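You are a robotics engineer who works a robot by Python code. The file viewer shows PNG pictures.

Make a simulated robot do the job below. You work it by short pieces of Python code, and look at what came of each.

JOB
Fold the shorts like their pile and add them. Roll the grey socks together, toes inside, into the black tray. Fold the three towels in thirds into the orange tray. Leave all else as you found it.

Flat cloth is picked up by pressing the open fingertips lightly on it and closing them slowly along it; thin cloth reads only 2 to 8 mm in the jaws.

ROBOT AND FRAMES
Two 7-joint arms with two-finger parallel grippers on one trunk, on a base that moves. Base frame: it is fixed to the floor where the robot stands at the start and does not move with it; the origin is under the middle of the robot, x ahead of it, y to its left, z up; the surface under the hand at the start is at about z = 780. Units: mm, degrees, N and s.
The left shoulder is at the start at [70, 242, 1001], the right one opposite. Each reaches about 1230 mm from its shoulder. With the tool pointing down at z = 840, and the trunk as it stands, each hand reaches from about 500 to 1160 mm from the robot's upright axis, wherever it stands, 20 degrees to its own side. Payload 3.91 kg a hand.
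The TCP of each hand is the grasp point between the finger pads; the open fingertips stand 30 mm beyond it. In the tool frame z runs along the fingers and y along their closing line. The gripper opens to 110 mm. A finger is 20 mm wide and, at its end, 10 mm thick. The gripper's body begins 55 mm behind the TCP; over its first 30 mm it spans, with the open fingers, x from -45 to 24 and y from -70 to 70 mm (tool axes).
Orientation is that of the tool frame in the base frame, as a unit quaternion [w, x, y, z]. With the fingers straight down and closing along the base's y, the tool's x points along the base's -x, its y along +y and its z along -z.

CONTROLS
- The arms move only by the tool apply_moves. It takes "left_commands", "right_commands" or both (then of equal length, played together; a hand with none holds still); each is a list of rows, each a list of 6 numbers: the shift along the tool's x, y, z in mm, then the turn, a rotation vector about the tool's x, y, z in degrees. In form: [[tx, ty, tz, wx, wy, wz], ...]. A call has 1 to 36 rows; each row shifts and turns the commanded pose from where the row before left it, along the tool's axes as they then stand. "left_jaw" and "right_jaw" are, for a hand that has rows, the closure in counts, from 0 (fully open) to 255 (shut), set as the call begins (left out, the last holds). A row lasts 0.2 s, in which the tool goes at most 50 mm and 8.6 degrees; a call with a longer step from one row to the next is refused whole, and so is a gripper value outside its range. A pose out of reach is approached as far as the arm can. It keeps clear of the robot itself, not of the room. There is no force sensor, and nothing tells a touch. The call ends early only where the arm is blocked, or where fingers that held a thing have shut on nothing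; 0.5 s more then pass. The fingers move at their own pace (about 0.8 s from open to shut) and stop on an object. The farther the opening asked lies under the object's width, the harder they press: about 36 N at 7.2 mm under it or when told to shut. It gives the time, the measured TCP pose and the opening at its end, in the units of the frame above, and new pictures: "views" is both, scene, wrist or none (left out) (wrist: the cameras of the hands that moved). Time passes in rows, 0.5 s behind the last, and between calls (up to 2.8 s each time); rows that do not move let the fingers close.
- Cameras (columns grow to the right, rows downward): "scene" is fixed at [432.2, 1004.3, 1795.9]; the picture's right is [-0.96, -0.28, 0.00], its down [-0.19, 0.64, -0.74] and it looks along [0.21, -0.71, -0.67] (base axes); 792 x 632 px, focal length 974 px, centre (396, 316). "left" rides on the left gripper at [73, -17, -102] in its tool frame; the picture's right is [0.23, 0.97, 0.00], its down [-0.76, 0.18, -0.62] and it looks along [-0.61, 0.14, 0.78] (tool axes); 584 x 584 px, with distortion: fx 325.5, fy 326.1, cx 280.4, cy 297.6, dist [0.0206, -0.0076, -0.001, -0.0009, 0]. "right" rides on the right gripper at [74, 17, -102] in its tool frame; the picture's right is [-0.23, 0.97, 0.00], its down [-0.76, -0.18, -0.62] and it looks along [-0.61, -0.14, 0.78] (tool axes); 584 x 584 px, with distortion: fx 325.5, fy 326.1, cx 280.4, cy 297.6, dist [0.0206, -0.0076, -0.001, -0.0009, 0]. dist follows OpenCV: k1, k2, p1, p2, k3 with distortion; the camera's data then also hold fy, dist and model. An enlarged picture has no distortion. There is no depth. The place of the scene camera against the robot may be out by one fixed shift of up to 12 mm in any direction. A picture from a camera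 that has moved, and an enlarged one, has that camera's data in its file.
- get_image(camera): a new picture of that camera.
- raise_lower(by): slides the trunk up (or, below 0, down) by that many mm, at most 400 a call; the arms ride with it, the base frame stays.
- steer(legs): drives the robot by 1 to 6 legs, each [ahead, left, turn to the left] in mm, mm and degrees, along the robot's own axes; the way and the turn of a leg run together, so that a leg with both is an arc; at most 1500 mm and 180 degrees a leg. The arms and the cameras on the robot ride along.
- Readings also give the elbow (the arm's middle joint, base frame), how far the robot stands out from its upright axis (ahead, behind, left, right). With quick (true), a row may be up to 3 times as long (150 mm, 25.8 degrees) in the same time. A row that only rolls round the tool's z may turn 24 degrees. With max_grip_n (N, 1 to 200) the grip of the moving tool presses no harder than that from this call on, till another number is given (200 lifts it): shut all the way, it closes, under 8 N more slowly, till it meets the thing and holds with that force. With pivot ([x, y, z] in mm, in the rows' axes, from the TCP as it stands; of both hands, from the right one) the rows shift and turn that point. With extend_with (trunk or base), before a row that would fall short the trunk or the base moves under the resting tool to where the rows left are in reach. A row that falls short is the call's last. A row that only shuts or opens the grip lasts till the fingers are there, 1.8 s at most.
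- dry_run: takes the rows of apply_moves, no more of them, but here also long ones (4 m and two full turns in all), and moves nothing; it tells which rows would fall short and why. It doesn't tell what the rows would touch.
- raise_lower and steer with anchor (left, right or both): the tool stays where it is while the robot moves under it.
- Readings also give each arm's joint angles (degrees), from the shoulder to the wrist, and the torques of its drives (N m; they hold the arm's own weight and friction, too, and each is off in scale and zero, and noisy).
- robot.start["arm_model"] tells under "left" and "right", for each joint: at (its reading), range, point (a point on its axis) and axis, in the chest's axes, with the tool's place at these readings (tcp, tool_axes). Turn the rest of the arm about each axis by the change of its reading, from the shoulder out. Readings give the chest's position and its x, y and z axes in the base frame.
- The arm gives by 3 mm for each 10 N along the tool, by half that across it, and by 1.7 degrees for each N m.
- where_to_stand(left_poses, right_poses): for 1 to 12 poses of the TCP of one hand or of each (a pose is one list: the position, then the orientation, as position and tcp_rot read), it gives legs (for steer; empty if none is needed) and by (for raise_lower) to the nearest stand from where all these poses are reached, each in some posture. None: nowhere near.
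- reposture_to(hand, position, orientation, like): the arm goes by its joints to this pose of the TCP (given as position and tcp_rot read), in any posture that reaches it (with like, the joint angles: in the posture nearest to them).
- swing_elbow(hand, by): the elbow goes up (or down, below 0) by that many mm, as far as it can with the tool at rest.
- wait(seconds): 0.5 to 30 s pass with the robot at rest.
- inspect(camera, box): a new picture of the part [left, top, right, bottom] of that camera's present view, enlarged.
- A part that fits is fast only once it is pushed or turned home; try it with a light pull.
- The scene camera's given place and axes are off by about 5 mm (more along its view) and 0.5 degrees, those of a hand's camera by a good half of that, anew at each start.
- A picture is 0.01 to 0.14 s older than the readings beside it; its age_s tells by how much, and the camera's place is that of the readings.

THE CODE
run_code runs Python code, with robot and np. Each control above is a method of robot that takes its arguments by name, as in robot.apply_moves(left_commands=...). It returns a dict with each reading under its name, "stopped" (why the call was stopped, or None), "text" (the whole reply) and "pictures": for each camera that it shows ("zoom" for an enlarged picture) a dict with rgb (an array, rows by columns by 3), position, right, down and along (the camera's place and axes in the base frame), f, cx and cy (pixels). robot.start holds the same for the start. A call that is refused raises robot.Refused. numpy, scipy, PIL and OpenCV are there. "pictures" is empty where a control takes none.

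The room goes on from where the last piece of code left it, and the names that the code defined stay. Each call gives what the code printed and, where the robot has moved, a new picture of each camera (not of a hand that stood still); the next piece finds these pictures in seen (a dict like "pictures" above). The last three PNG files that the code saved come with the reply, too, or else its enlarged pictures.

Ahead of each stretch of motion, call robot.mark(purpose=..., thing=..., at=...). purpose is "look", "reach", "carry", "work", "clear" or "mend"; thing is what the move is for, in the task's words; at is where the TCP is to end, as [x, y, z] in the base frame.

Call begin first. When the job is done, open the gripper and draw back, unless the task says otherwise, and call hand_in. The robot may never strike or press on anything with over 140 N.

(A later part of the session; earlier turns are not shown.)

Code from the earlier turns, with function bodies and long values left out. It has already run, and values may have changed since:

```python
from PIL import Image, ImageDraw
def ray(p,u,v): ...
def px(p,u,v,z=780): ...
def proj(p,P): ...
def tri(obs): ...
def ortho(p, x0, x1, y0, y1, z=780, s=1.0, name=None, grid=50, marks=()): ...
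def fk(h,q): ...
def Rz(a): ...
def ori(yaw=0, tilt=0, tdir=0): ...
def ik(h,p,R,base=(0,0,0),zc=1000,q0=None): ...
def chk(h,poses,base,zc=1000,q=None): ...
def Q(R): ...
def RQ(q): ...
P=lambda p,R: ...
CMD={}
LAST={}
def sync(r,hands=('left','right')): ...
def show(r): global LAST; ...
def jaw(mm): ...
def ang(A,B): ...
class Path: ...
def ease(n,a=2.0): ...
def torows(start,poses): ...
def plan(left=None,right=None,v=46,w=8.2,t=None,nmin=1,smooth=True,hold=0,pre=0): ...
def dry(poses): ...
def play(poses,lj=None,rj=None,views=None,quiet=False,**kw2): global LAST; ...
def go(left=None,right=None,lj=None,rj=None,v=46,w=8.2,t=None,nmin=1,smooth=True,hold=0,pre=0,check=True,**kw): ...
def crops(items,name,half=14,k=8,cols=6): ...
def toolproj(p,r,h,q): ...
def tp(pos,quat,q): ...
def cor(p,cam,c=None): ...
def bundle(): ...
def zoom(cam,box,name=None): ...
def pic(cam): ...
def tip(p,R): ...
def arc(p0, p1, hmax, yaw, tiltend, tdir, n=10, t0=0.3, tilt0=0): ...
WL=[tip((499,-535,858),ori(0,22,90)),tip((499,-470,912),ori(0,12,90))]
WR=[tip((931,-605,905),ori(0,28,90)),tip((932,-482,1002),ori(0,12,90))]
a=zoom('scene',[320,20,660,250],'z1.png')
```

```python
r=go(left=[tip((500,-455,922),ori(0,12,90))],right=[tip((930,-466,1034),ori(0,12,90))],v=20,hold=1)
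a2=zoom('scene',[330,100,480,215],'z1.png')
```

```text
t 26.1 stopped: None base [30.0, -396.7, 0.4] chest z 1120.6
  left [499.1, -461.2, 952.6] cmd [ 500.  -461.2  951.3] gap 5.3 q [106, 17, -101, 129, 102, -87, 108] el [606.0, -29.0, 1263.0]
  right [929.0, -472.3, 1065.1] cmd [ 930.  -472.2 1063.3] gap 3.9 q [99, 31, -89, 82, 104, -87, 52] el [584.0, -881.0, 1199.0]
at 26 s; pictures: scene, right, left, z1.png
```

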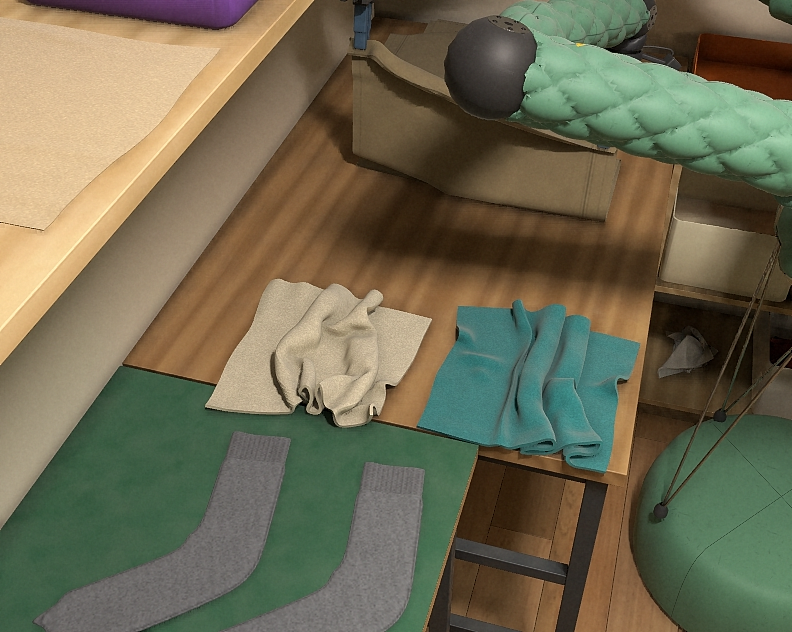

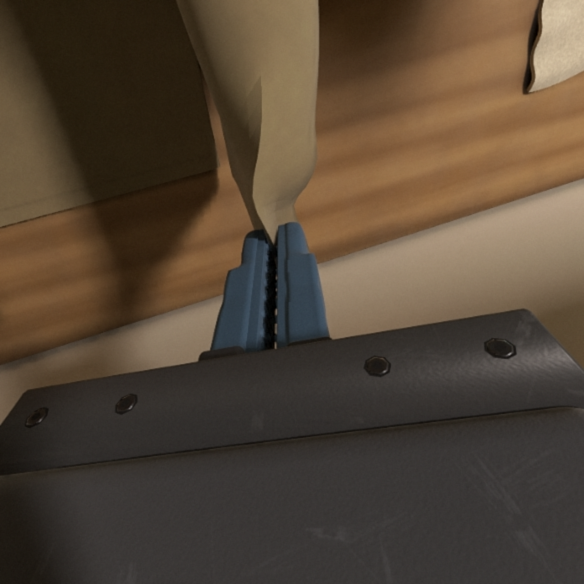

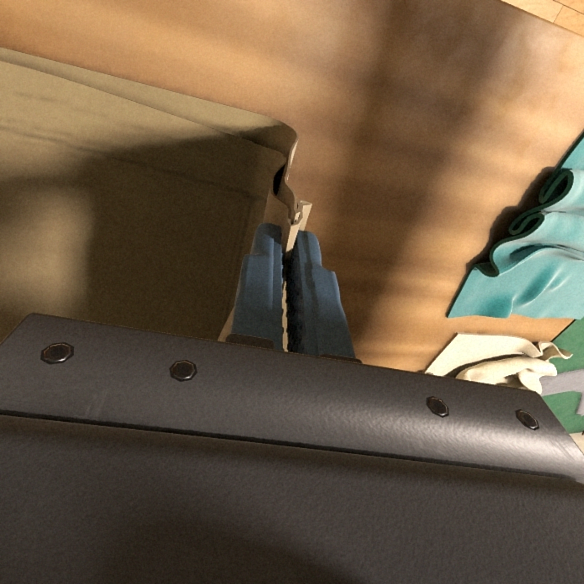

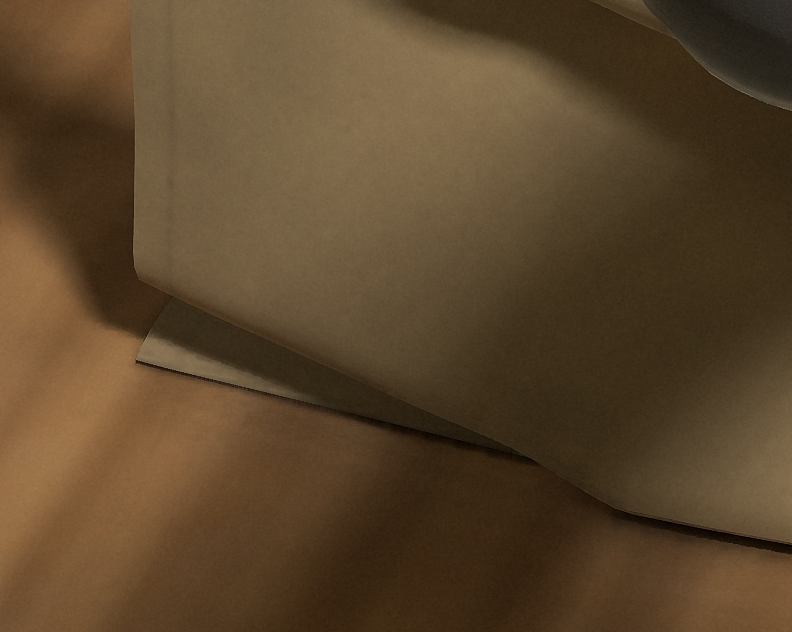

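```python
o,d=ray(a2,135,273); print([ (o+d*(y-o[1])/d[1]).round() for y in(-460,-480,-500)])
robot.mark(purpose='work',thing='shorts',at=[931,-742,822])
WL=[tip((500,-466,910),ori(0,13,90)),tip((499,-530,858),ori(0,26,90)),tip((499,-586,800),ori(0,40,90))]
WR=[tip((930,-482,1005),ori(0,14,90)),tip((931,-608,902),ori(0,30,90)),tip((931,-718,803),ori(0,45,90))]
r=go(left=WL,right=WR,v=30,t=[0,.11,.57,1])
a=zoom('scene',[345,70,645,250],'z1.png')
```

```text
[array([ 943., -460.,  834.]), array([ 950., -480.,  821.]), array([ 957., -500.,  808.])]
t 30.3 stopped: None base [30.0, -396.7, 0.4] chest z 1119.6
  left [499.2, -605.8, 824.2] cmd [ 499.  -605.3  823. ] gap 5.3 q [100, -11, -113, 104, 108, -101, 110] el [618.0, -291.0, 1197.0]
  right [929.5, -739.5, 826.1] cmd [ 931.  -739.2  824.2] gap 3.9 q [72, 52, -78, 77, 123, -69, 14] el [453.0, -1044.0, 1019.0]
at 30 s; pictures: scene, right, left, z1.png
```

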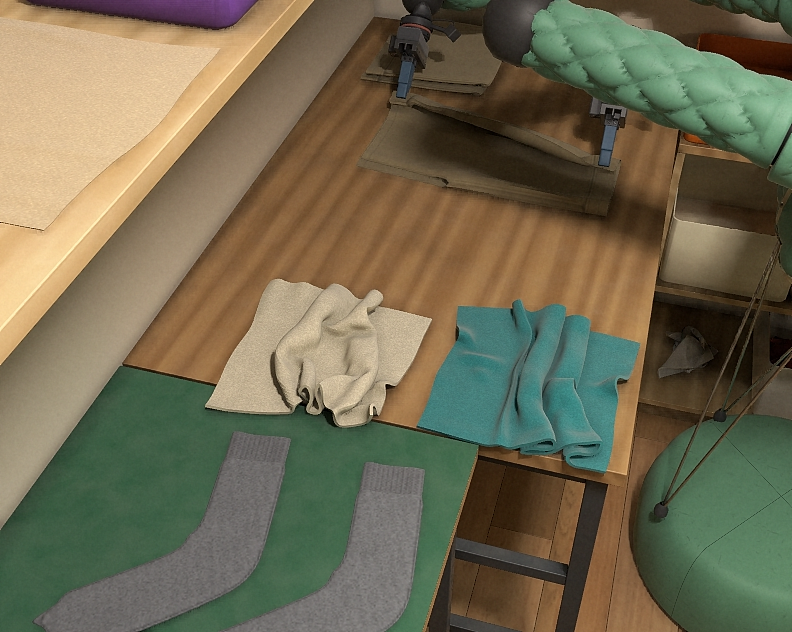

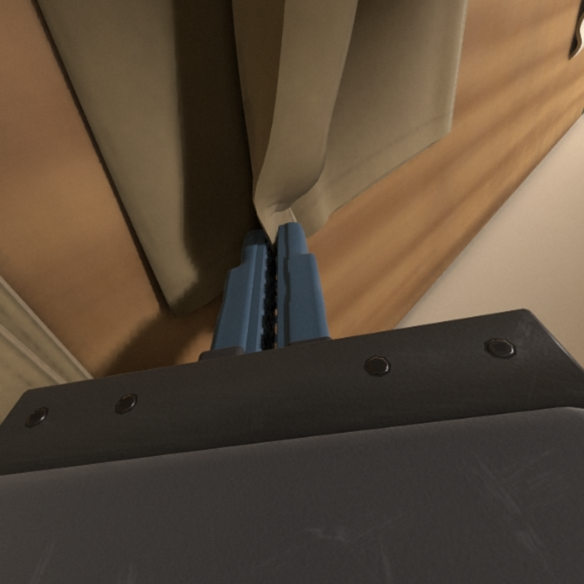

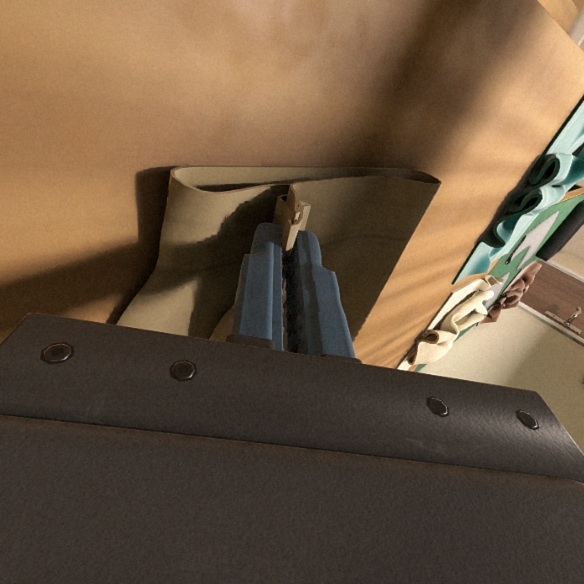

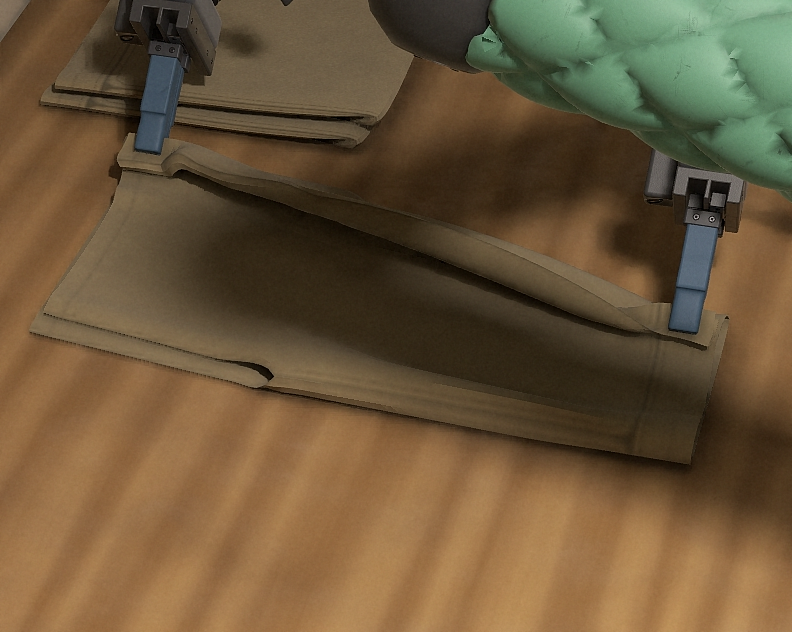

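```python
robot.mark(purpose='clear',thing='shorts',at=[925,-790,900])
WL=[tip((499,-600,803),ori(0,34,90)),tip((499,-640,804),ori(0,18,90)),tip((499,-660,865),ori(0,5,90))]
WR=[tip((931,-732,807),ori(0,38,90)),tip((931,-768,809),ori(0,20,90)),tip((925,-785,870),ori(0,5,90))]
r=go(left=WL,right=WR,lj=26,rj=26,v=22,t=[0,.2,.6,1],pre=1)
a=zoom('scene',[345,70,645,250],'z1.png')
```

```text
t 38.0 stopped: None base [30.0, -396.7, 0.4] chest z 1120.9
  left [498.2, -663.1, 895.0] cmd [ 499.  -662.6  894.9] gap 26.2 q [99, -2, -100, 111, 96, -82, 111] el [632.0, -209.0, 1202.0]
  right [924.2, -788.8, 901.7] cmd [ 925.  -787.6  899.9] gap 26.0 q [90, 52, -92, 84, 94, -85, 32] el [473.0, -1039.0, 1119.0]
at 38 s; pictures: scene, right, left, z1.png
```

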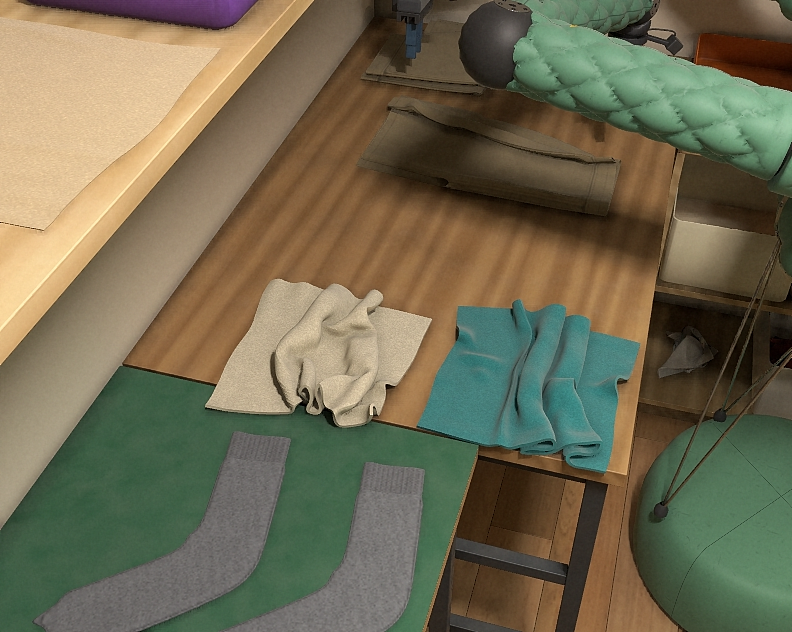

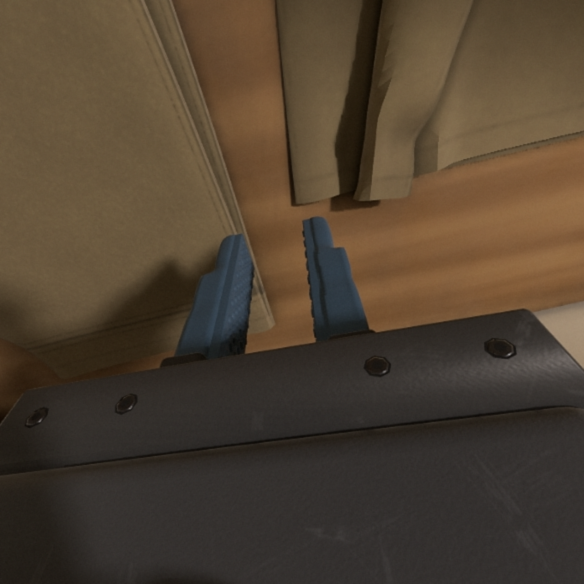

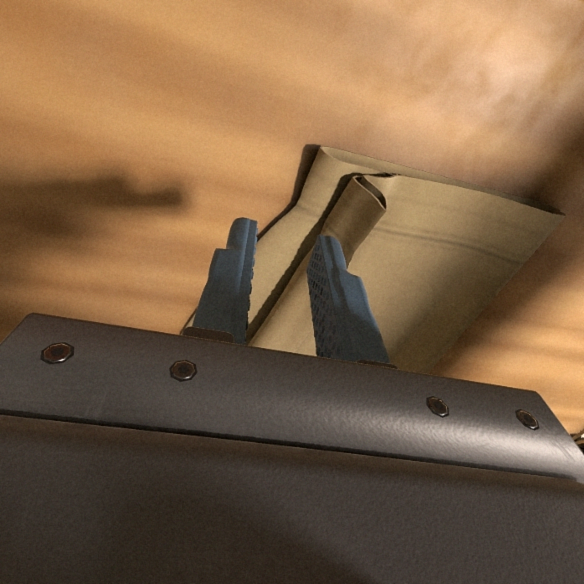

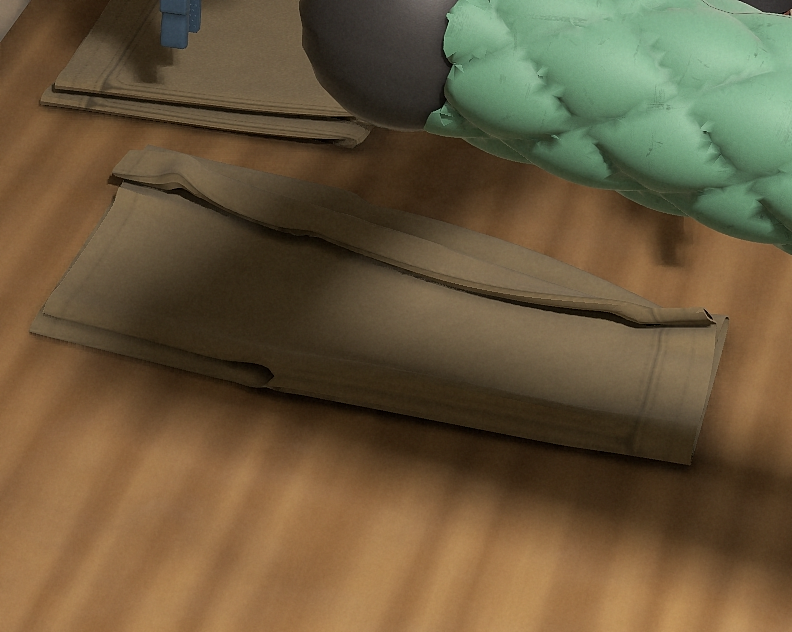

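```python
ortho(a,440,1000,-820,-400,z=792,s=1.6,name='o1.png',grid=50)
l=pic('left'); rr=pic('right')
A=ortho(l,440,700,-760,-420,z=790,s=2); B=ortho(rr,780,1040,-820,-480,z=790,s=2)
Image.fromarray(np.hstack([A,B])).save('o2.png')
zoom('left',[300,130,440,270],'z1.png');
```

```text
at 38 s; pictures: o1.png, o2.png, z1.png
```

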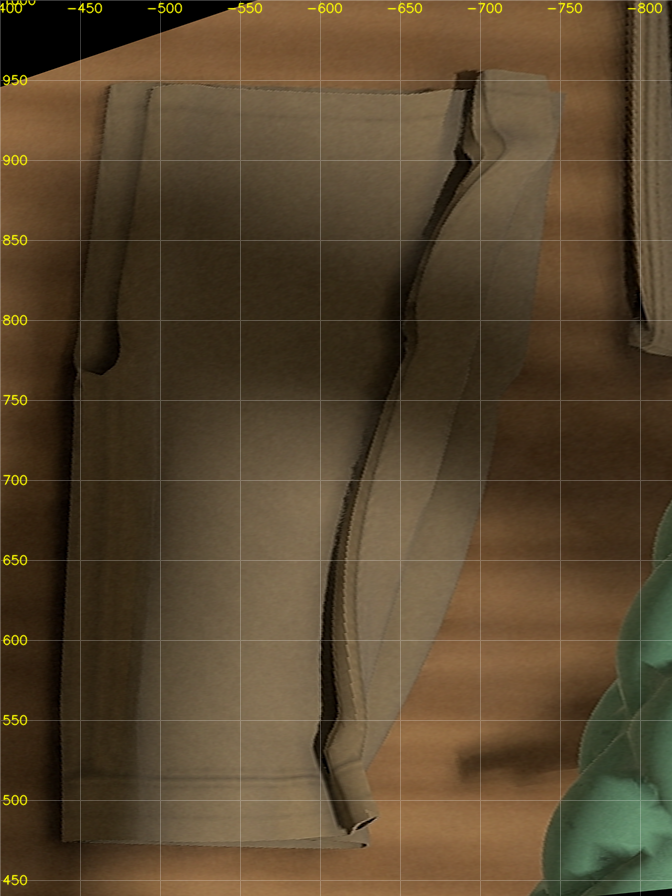

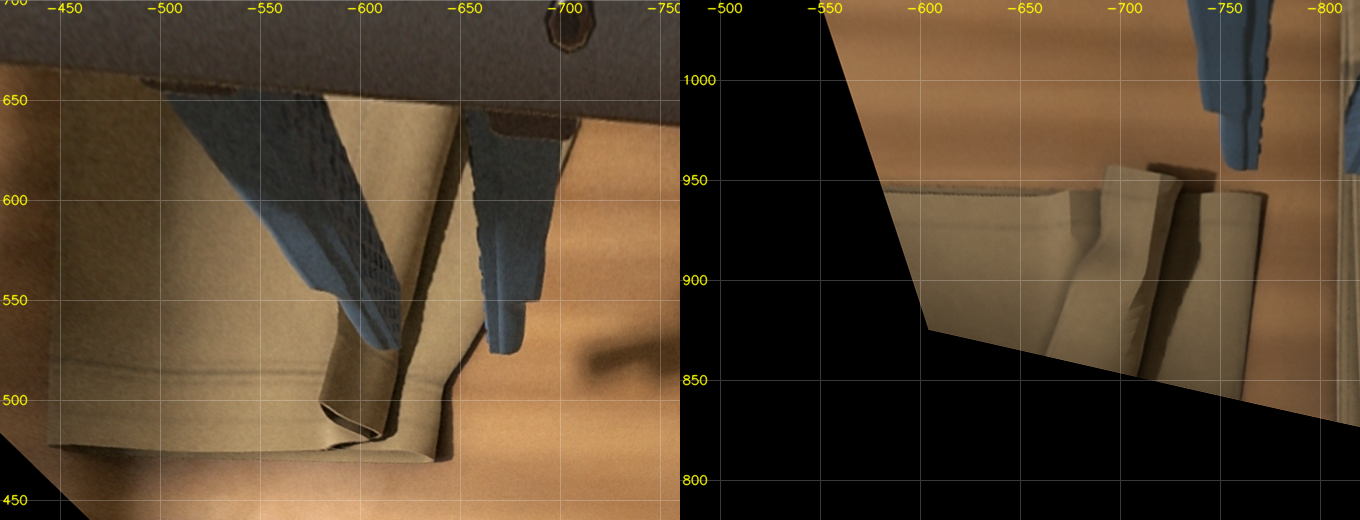

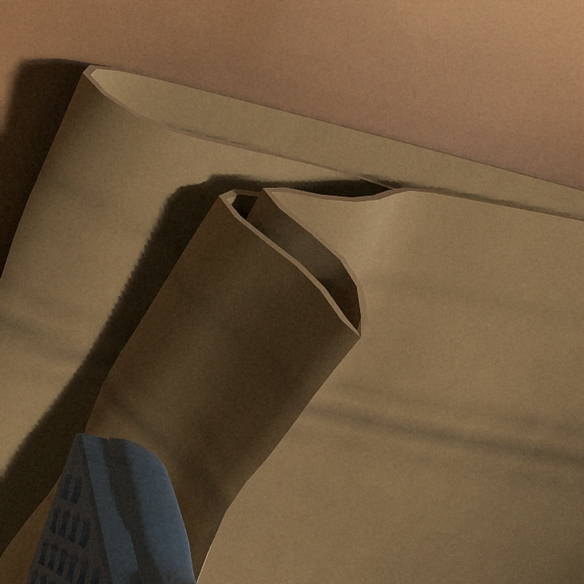

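```python
robot.mark(purpose='mend',thing='shorts',at=[860,-636,818])
WL=[((550,-585,885),ori(-65)),((565,-562,850),ori(-94)),((565,-562,818),ori(-94))]
WR=[((875,-665,890),ori(48)),((860,-634,850),ori(70)),((860,-634,817.5),ori(70))]
r=go(left=WL,right=WR,lj=110,rj=110,t=[0,.58,.85,1])
```

```text
t 41.8 stopped: None base [30.0, -396.7, 0.4] chest z 1119.7
  left [564.1, -561.6, 818.8] cmd [ 565. -562.  818.] gap 109.9 q [93, 11, -105, 116, 86, -76, 10] el [635.0, -81.0, 1139.0]
  right [859.6, -634.3, 819.0] cmd [ 860.  -634.   817.5] gap 109.9 q [86, 45, -95, 96, 86, -82, -18] el [513.0, -996.0, 1088.0]
at 42 s; pictures: scene, right, left
```

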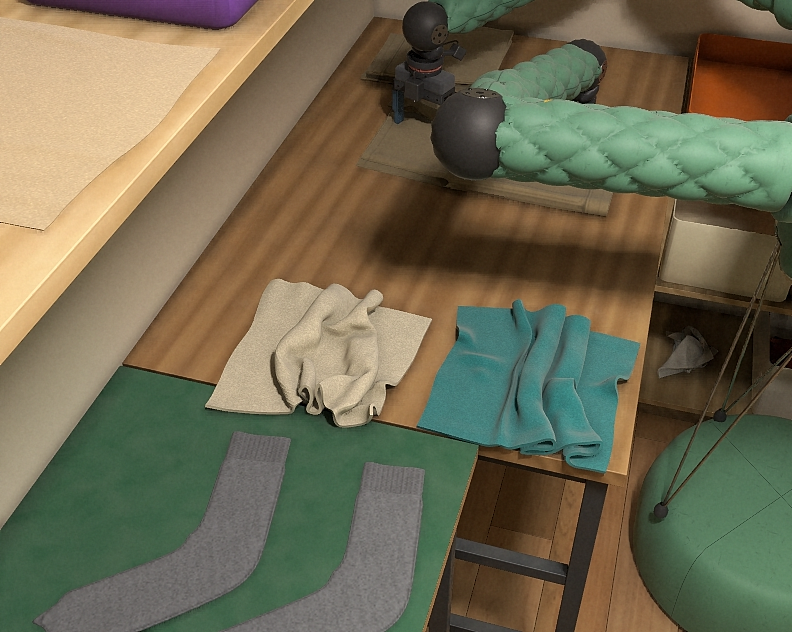

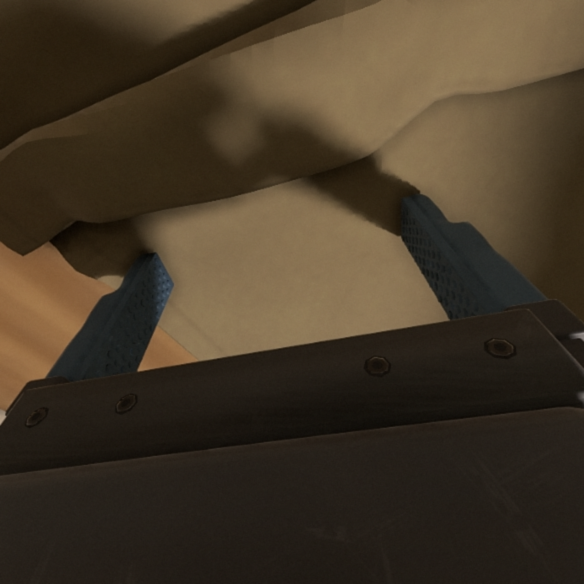

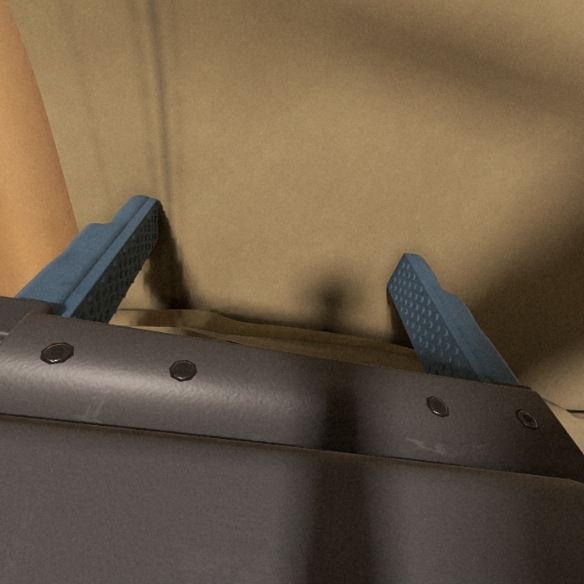

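```python
robot.mark(purpose='mend',thing='shorts',at=[860,-735,818])
r=go(left=[((565,-643,818),ori(-109))],right=[((860,-735,817.5),ori(77))],v=16)
a=zoom('scene',[345,70,645,250],'z1.png')
```

```text
t 43.9 stopped: None base [30.0, -396.7, 0.4] chest z 1120.9
  left [563.7, -642.8, 819.0] cmd [ 565. -643.  818.] gap 109.9 q [92, 3, -104, 108, 87, -77, -4] el [641.0, -162.0, 1135.0]
  right [859.4, -735.5, 819.3] cmd [ 860.  -735.   817.5] gap 109.9 q [86, 52, -96, 95, 86, -81, -33] el [466.0, -1045.0, 1094.0]
at 44 s; pictures: scene, right, left, z1.png
```

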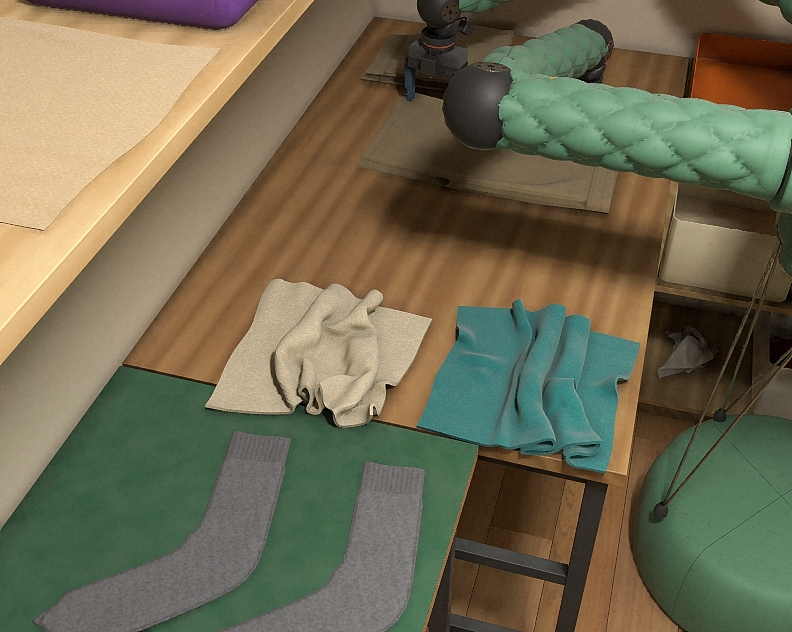

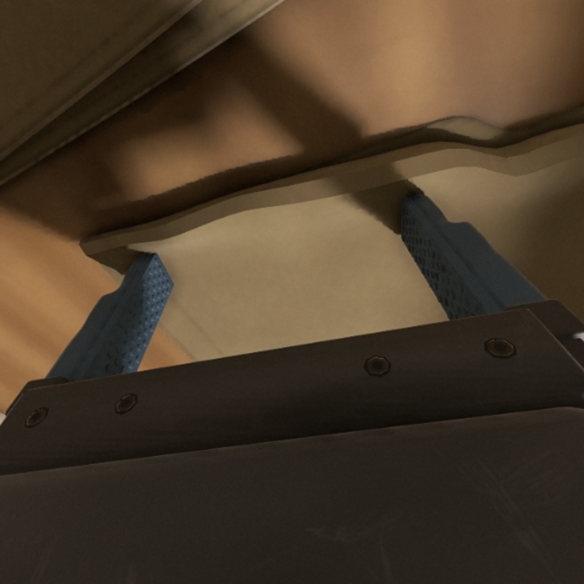

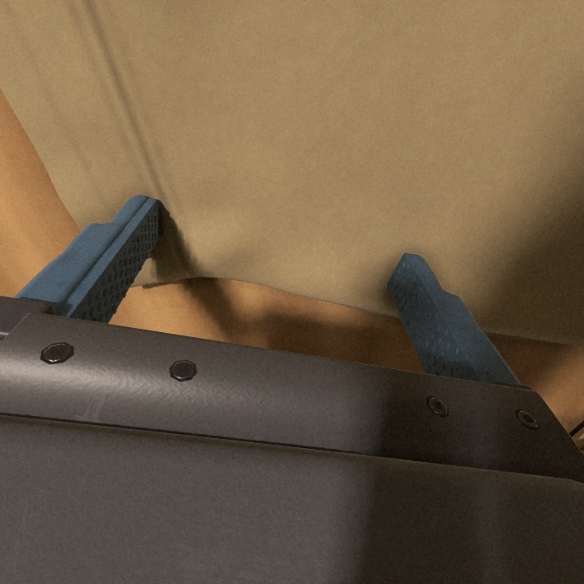

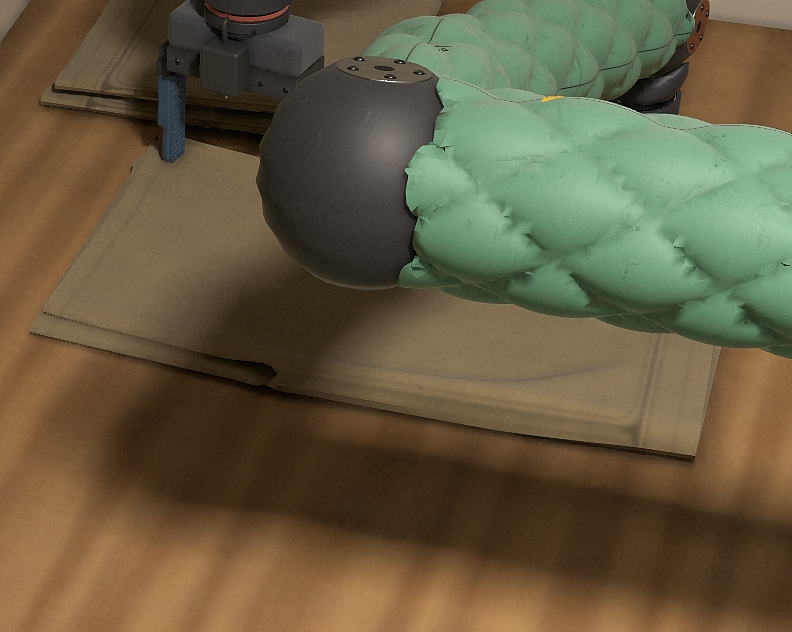

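```python
r=go(left=[((565,-652,818.5),ori(-110))],right=[((860,-760,817.5),ori(79))],v=16,quiet=True)
robot.mark(purpose='reach',thing='shorts',at=[505,-622,900])
WL=[((560,-650,860),ori(-108)),((520,-500,905),ori(-94)),((505,-470,905),ori(-90))]
WR=[((855,-762,865),ori(80)),((640,-690,915),ori(87)),((505,-622,905),ori(90))]
r=go(left=WL,right=WR,lj=56,rj=56,t=[0,.14,.68,1])
a=zoom('scene',[345,70,645,250],'z1.png')
```

```text
STOPPED time_s: 46.4
left_position: [549.9, -622.8, 881.1]
left_tcp_rot: [-0.004, 0.789, 0.615, 0.002]
left_finger_gap: 55.9
left_joint angles: [95.9, 5.1, -99.8, 112.3, 91.6, -79.5, 1.8]
left_joint torques: [48.13, 0.65, 14.85, -0.01, 0.29, -0.11, -0.07]
left_elbow: [638.0, -139.0, 1169.9]
right_position: [818.9, -751.2, 890.1]
right_tcp_rot: [0.002, -0.655, 0.756, -0.003]
right_finger_gap: 55.9
right_joint angles: [90.9, 57.6, -94.6, 102.1, 88.9, -85.7, -36.6]
right_joint torques: [28.9, 0.72, 22.06, -0.09, -0.39, 0.28, 0.02]
right_elbow: [430.0, -1075.0, 1122.0]
left joints allow a turn about the tool's z of: [170.0, -170.0]
right joints allow a turn about the tool's z of: [210.0, -130.0]
trunk travel left (down, up): [-565.0, 375.0]
robot x, y, heading: [29.9, -396.6, 0.4]
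stands out: [840.0, 270.0, 330.0, 770.0]
chest position: [41.6, -403.5, 1119.6]
chest axes: [[0.9999, 0.0111, -0.0092], [-0.0111, 0.9999, 0.003], [0.0092, -0.0029, 1.0]]
stopped in row 6 (right hand): the arm was blocked; the commanded pose is now the measured one
t 46.4 stopped: stopped in row 6 (right hand): the arm was blocked; the commanded pose is now the measured one base [29.9, -396.6, 0.4] chest z 1119.6
  left [549.9, -622.8, 881.1] cmd [ 549.9 -622.8  881.1] gap 55.9 q [96, 5, -100, 112, 92, -80, 2] el [638.0, -139.0, 1169.9]
  right [818.9, -751.2, 890.1] cmd [ 818.9 -751.2  890.1] gap 55.9 q [91, 58, -95, 102, 89, -86, -37] el [430.0, -1075.0, 1122.0]
at 46 s; pictures: scene, right, left, z1.png
```

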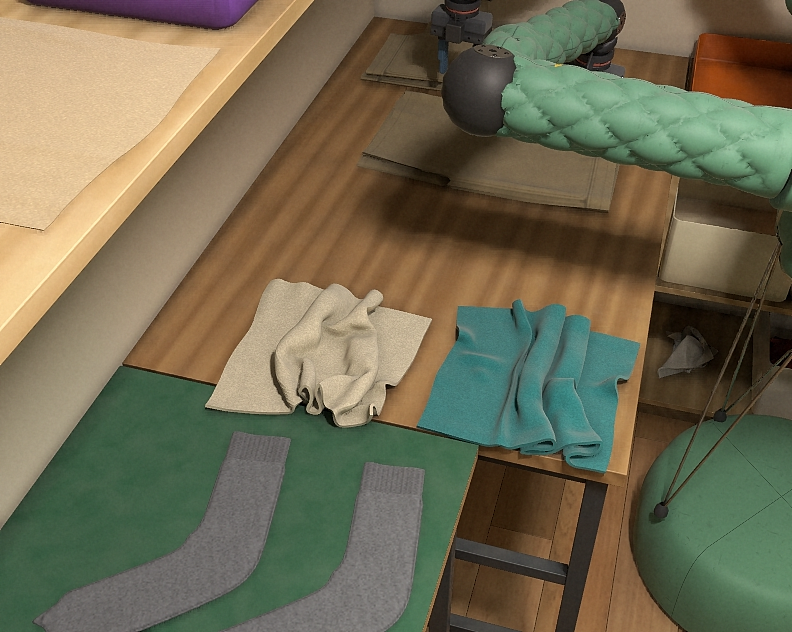

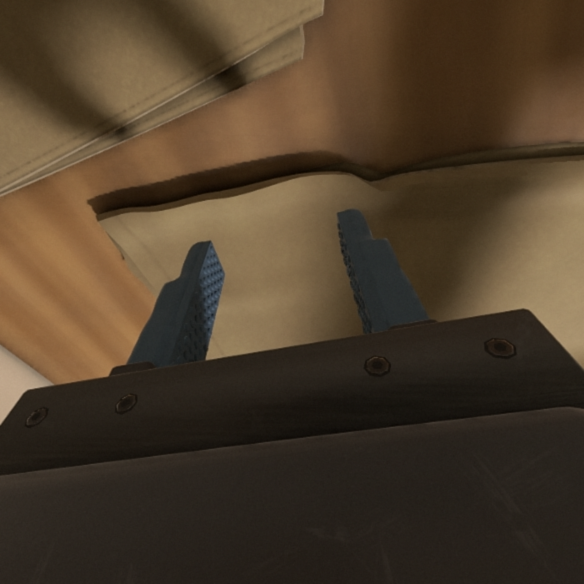

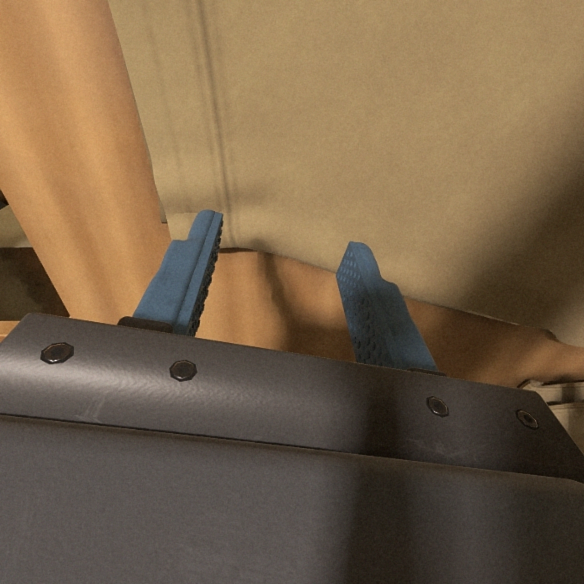

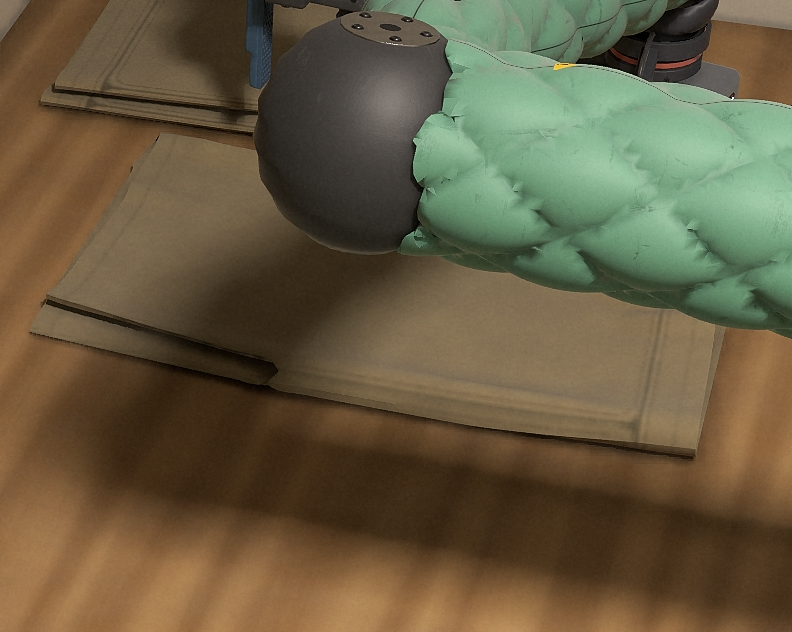

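```python
def predict(poses,verbose=False):
    base=LAST['robot x, y, heading']; zc=LAST['chest position'][2]; out={}
    for h in poses:
        q=np.array(LAST[h+'_joint angles']); E=[]
        for p,R in poses[h]:
            q,e,el=ik(h,p,R,base,zc,q); E.append(np.r_[el,e,q])
        out[h]=np.array(E)
        print(' pred',h,'elbow y',out[h][:,1].min().round(),out[h][:,1].max().round(),'x max',out[h][:,0].max().round(),'z min',out[h][:,2].min().round(),'err',out[h][:,3].max().round(1),'end q',q.round().astype(int).tolist(),'end el',el.round())
    return out
YWALL=-1035
def go(left=None,right=None,lj=None,rj=None,v=46,w=8.2,t=None,nmin=1,smooth=True,hold=0,pre=0,check=True,test=False,**kw):
    poses=plan(left,right,v,w,t,nmin,smooth,hold,pre)
    if check:
        o=predict(poses); tx=dry(poses)
        if test: print(len(next(iter(poses.values()))),'rows;',tx); return poses
        if 'every row is in reach' not in tx:
            print('DRY:',tx); raise RuntimeError('dry run')
        if 'right' in o and o['right'][:,1].min()<YWALL: raise RuntimeError('elbow near wall')
    return play(poses,lj,rj,**kw)
robot.mark(purpose='mend',thing='shorts',at=[819,-751,890])
r=robot.swing_elbow(hand='right',by=250); show(r); print(r['stands out'])
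WL=[((520,-510,903),ori(-94)),((505,-470,905),ori(-90))]
WR=[((640,-690,915),ori(87)),((505,-622,905),ori(90))]
ps=go(left=WL,right=WR,t=[0,.62,1],test=True)
```

```text
t 47.2 stopped: stopped (right hand): the arm was blocked; the commanded pose is now the measured one base [30.1, -396.8, 0.4] chest z 1120.8
  left [549.9, -623.0, 880.6] cmd [ 549.9 -622.8  881.1] gap 55.9 q [96, 5, -100, 112, 92, -79, 2] el [638.0, -139.0, 1171.0]
  right [820.8, -751.8, 887.6] cmd [ 818.9 -751.2  890.1] gap 55.9 q [91, 58, -95, 102, 89, -85, -37] el [431.0, -1075.0, 1124.0]
[840.0, 270.0, 330.0, 770.0]
 pred left elbow y -136.0 9.0 x max 646.0 z min 1165.0 err 0.0 end q [99, 21, -100, 130, 92, -79, 18] end el [ 618.    9. 1187.]
 pred right elbow y -1115.0 -1075.0 x max 432.0 z min 1115.0 err 5.8 end q [91, 64, -94, 143, 89, -88, -10] end el [  386. -1106.  1115.]
11 rows; every row is in reach
at 47 s; pictures: scene
```

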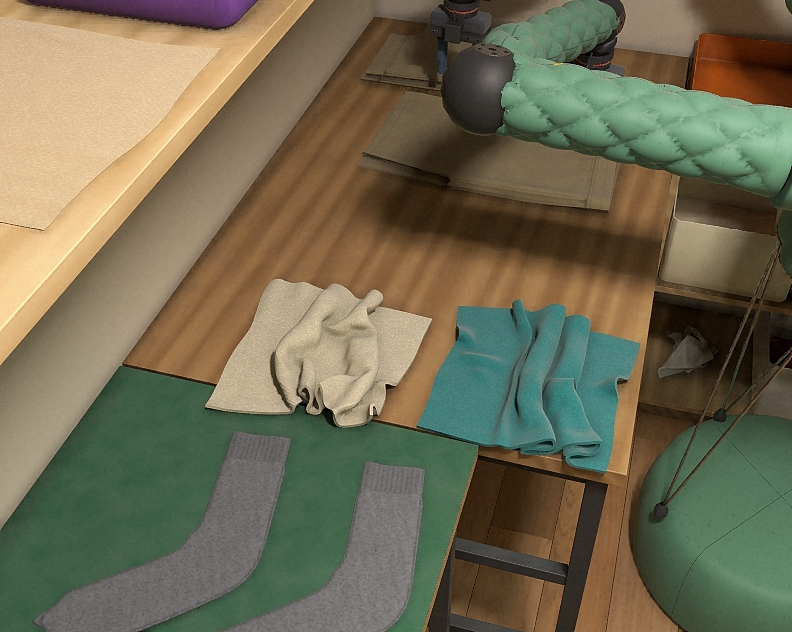

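```python
sync(LAST,['right'])
WL=[((505,-470,905),ori(-90))]
WR=[((838,-660,905),ori(86))]
ps=go(left=WL,right=WR,test=True)
r=play(ps); print(r['stands out'],r['right_joint torques'])
```

```text
pred left elbow y -133.0 9.0 x max 646.0 z min 1165.0 err 0.0 end q [99, 21, -100, 130, 92, -79, 18] end el [ 618.    9. 1187.]
 pred right elbow y -1069.0 -1022.0 x max 493.0 z min 1114.0 err 0.0 end q [92, 49, -95, 100, 91, -87, -35] end el [  493. -1022.  1121.]
6 rows; every row is in reach
t 49.0 stopped: None base [30.0, -396.7, 0.4] chest z 1121.1
  left [504.6, -470.4, 903.8] cmd [ 505. -470.  905.] gap 55.9 q [98, 21, -100, 131, 90, -80, 18] el [610.0, 10.0, 1191.0]
  right [837.5, -660.0, 904.2] cmd [ 838. -660.  905.] gap 55.9 q [92, 50, -94, 100, 90, -86, -34] el [488.0, -1025.0, 1130.0]
[860.0, 270.0, 480.0, 720.0] [32.19, -0.16, 23.95, 1.13, -0.27, 0.36, 0.12]
at 49 s; pictures: scene, right, left
```

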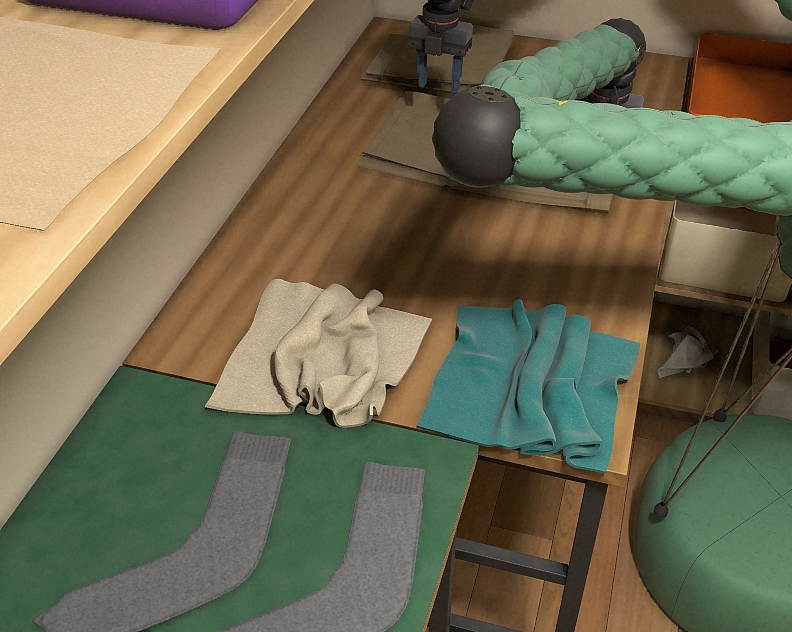

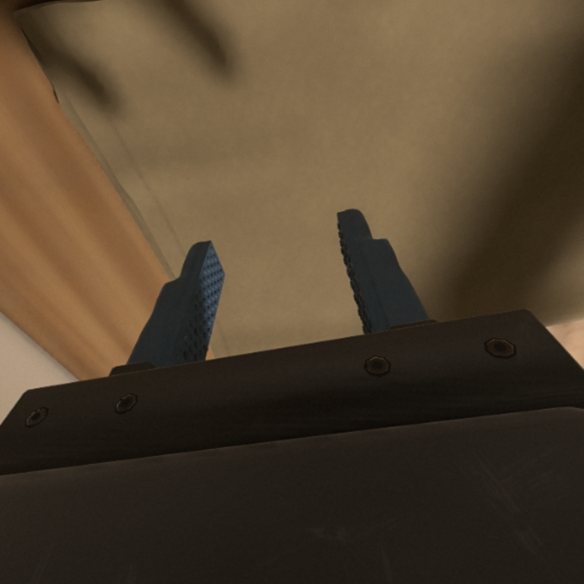

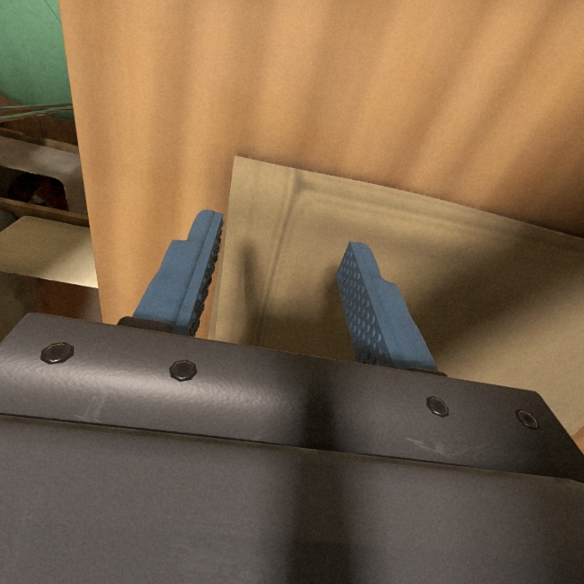

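```python
r=robot.swing_elbow(hand='right',by=240); show(r); print(r['stands out'])
WR=[((640,-640,910),ori(89)),((505,-622,905),ori(90))]
ps=go(right=WR,test=True)
```

```text
t 51.4 stopped: None base [30.0, -396.7, 0.4] chest z 1120.3
  left [504.8, -471.0, 903.8] cmd [ 505. -470.  905.] gap 55.9 q [98, 21, -100, 131, 91, -80, 18] el [610.0, 9.0, 1191.0]
  right [837.7, -660.7, 904.2] cmd [ 838. -660.  905.] gap 55.9 q [126, 34, -146, 100, 118, -55, -43] el [495.0, -923.0, 1370.0]
[870.0, 270.0, 480.0, 630.0]
 pred right elbow y -1038.0 -925.0 x max 496.0 z min 1344.0 err 5.7 end q [134, 50, -143, 143, 96, -60, -12] end el [  391. -1038.  1344.]
10 rows; every row is in reach
at 51 s; pictures: scene
```

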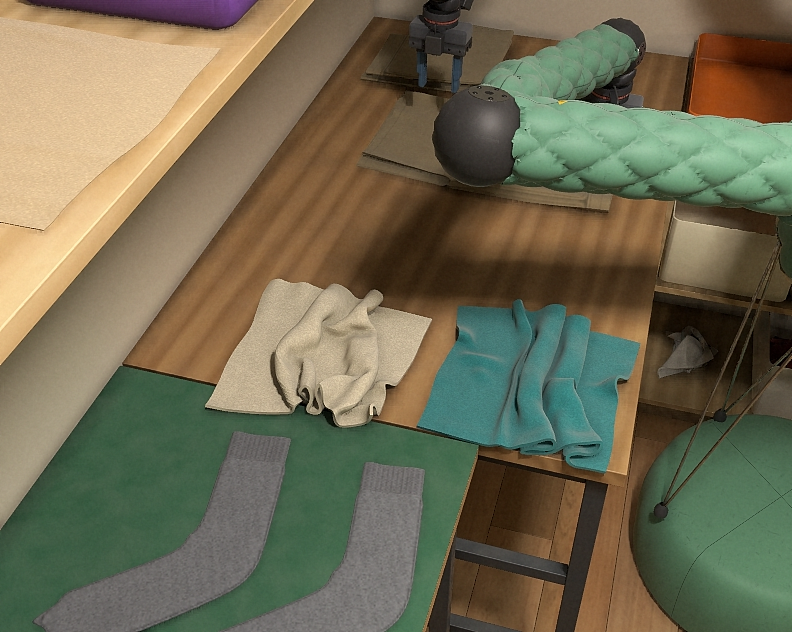

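```python
def simseq(h,seq,base,zc,q,n=4):
    q=np.array(q,float); prev=seq[0]
    for s_ in seq:
        pa=Path([(np.array(prev[0],float),prev[1]),(np.array(s_[0],float),s_[1])]); ymin=0;emax=0
        for u in np.linspace(0,1,n+1)[1:]:
            p,R=pa.at(u); q,e,el=ik(h,p,R,base,zc,q); ymin=min(ymin,el[1]); emax=max(e,emax)
        print('  ',h,np.round(s_[0]),'err %.1f'%emax,q.round().astype(int).tolist(),'el',el.round(),'ymin',round(ymin)); prev=s_
for base in[(-30,-340,-20),(0,-330,-20)]:
    print(base)
    simseq('right',[CMD['right'],((505,-622,812),ori(90)),((440,-622,815),ori(90)),((700,-622,1030),ori(90)),((930,-622,830),ori(90)),((700,-700,815),ori(90)),((720,-850,1130),ori(90)),((960,-1040,1100),ori(90)),((790,-1040,850),ori(90))],base,1120,LAST['right_joint angles'])
    simseq('left',[CMD['left'],((505,-470,812),ori(-90)),((440,-470,815),ori(-90)),((700,-470,1030),ori(-90)),((930,-470,830),ori(-90)),((700,-480,815),ori(-90)),((720,-630,1130),ori(-90)),((960,-830,1100),ori(-90)),((790,-830,850),ori(-90))],base,1120,LAST['left_joint angles'])
```

```text
(-30, -340, -20)
   right [ 838. -660.  905.] err 0.0 [112, 10, -132, 73, 126, -64, -60] el [ 412. -833. 1292.] ymin -833
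   right [ 505 -622  812] err 0.0 [125, 19, -145, 124, 103, -39, -28] el [ 323. -889. 1384.] ymin -891
   right [ 440 -622  815] err 0.0 [126, 22, -146, 132, 94, -39, -19] el [ 300. -911. 1389.] ymin -911
   right [ 700 -622 1030] err 0.0 [126, 19, -128, 97, 124, -67, -52] el [ 314. -886. 1399.] ymin -921
   right [ 930 -622  830] err 0.0 [99, 0, -128, 50, 124, -69, -70] el [ 474. -754. 1178.] ymin -863
   right [ 700 -700  815] err 0.0 [114, 21, -137, 96, 114, -53, -53] el [ 354. -918. 1294.] ymin -918
   right [ 720 -850 1130] err 0.0 [129, 31, -131, 83, 126, -79, -73] el [ 238. -963. 1394.] ymin -963
   right [  960 -1040  1100] err 56.2 [101, 7, -126, 8, 125, -91, -111] el [ 449. -812. 1199.] ymin -946
   right [  790 -1040   850] err 16.4 [103, 30, -131, 59, 120, -69, -92] el [ 319. -991. 1201.] ymin -991
   left [ 505. -470.  905.] err 0.0 [99, 39, -103, 131, 92, -80, 21] el [ 645.    3. 1179.] ymin 0
   left [ 505 -470  812] err 0.0 [93, 38, -108, 129, 82, -76, 22] el [ 652.   -8. 1127.] ymin -8
   left [ 440 -470  815] err 0.0 [92, 35, -108, 135, 80, -77, 31] el [ 658.  -36. 1124.] ymin -36
   left [ 700 -470 1030] err 0.0 [105, 41, -97, 108, 102, -89, -4] el [ 631.   26. 1219.] ymin 0
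   left [ 930 -470  830] err 0.0 [91, 33, -102, 74, 94, -79, -29] el [ 662.  -57. 1112.] ymin -57
   left [ 700 -480  815] err 0.0 [92, 39, -104, 108, 88, -77, -2] el [ 649.    5. 1119.] ymin -31
   left [ 720 -630 1130] err 0.0 [108, 23, -93, 88, 107, -95, -5] el [ 645. -138. 1267.] ymin -138
   left [ 960 -830 1100] err 46.6 [100, -15, -95, 8, 99, -94, -46] el [ 538. -480. 1200.] ymin -480
   left [ 790 -830  850] err 12.2 [89, -1, -99, 54, 96, -82, -16] el [ 620. -364. 1103.] ymin -493
(0, -330, -20)
   right [ 838. -660.  905.] err 0.0 [114, 13, -133, 79, 125, -62, -58] el [ 424. -844. 1307.] ymin -844
   right [ 505 -622  812] err 0.0 [125, 21, -146, 128, 98, -40, -25] el [ 337. -899. 1383.] ymin -899
   right [ 440 -622  815] err 0.0 [126, 25, -146, 136, 90, -41, -16] el [ 311. -928. 1379.] ymin -928
   right [ 700 -622 1030] err 0.0 [127, 23, -127, 101, 122, -67, -50] el [ 323. -898. 1401.] ymin -934
   right [ 930 -622  830] err 0.0 [101, 4, -128, 58, 122, -67, -67] el [ 489. -779. 1198.] ymin -876
   right [ 700 -700  815] err 0.0 [114, 24, -137, 100, 111, -53, -51] el [ 364. -930. 1296.] ymin -930
   right [ 720 -850 1130] err 0.0 [130, 34, -131, 87, 124, -79, -72] el [ 240. -972. 1394.] ymin -972
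   right [  960 -1040  1100] err 36.9 [101, 8, -125, 8, 124, -94, -112] el [ 474. -812. 1200.] ymin -958
   right [  790 -1040   850] err 0.0 [105, 34, -131, 64, 117, -68, -90] el [  320. -1004.  1208.] ymin -1004
   left [ 505. -470.  905.] err 0.0 [99, 36, -102, 133, 92, -80, 25] el [ 680.   -9. 1182.] ymin -9
   left [ 505 -470  812] err 0.0 [93, 35, -108, 131, 82, -76, 26] el [ 687.  -21. 1127.] ymin -21
   left [ 440 -470  815] err 0.0 [92, 32, -108, 137, 80, -77, 36] el [ 693.  -55. 1122.] ymin -55
   left [ 700 -470 1030] err 0.0 [105, 40, -97, 111, 102, -89, 0] el [ 663.   29. 1221.] ymin -13
   left [ 930 -470  830] err 0.0 [91, 33, -102, 79, 93, -79, -25] el [ 691.  -40. 1114.] ymin -40
   left [ 700 -480  815] err 0.0 [92, 38, -104, 110, 87, -77, 2] el [ 681.    7. 1118.] ymin -19
   left [ 720 -630 1130] err 0.0 [108, 22, -92, 91, 107, -95, -1] el [ 675. -134. 1269.] ymin -134
   left [ 960 -830 1100] err 33.0 [100, -17, -95, 8, 100, -96, -45] el [ 559. -480. 1201.] ymin -480
   left [ 790 -830  850] err 0.0 [90, -1, -99, 58, 95, -82, -12] el [ 650. -354. 1105.] ymin -475
at 51 s; pictures: none, as the robot has not moved
```

```python
robot.mark(purpose='reach',thing='shorts',at=[507,-624,900])
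def steer_to(x,y,hd,anchor=None):
    bx,by,bh=LAST['robot x, y, heading']; d=Rz(-bh)@np.array([x-bx,y-by,0]); dh=hd-bh
    # a leg with a turn is an arc: undo the arc's bend
    th=np.radians(dh)
    if abs(th)>1e-3: d=Rz(-dh/2)@d*(th/2)/np.sin(th/2)
    kw=dict(legs=[[float(d[0]),float(d[1]),float(dh)]])
    if anchor: kw['anchor']=anchor
    r=robot.steer(**kw); sync(r); show(r); print(r['stands out']); return r
r=steer_to(10,-335,-20,anchor='both')
WR=[((640,-640,910),ori(89)),((507,-624,900),ori(90))]
ps=go(right=WR,test=True)
```

```text
t 54.8 stopped: None base [6.3, -337.6, -20.4] chest z 1120.7
  left [503.5, -475.9, 904.2] cmd [ 503.5 -475.9  904.2] gap 55.9 q [99, 37, -102, 134, 90, -80, 26] el [687.0, -20.0, 1188.0]
  right [832.8, -670.7, 904.3] cmd [ 832.8 -670.7  904.3] gap 55.9 q [115, 14, -133, 82, 123, -61, -56] el [415.0, -859.0, 1325.0]
[950.0, 270.0, 620.0, 440.0]
 pred right elbow y -918.0 -862.0 x max 418.0 z min 1316.0 err 0.0 end q [132, 25, -141, 129, 109, -46, -31] end el [ 287. -918. 1430.]
10 rows; every row is in reach
at 55 s; pictures: scene, right, left
```

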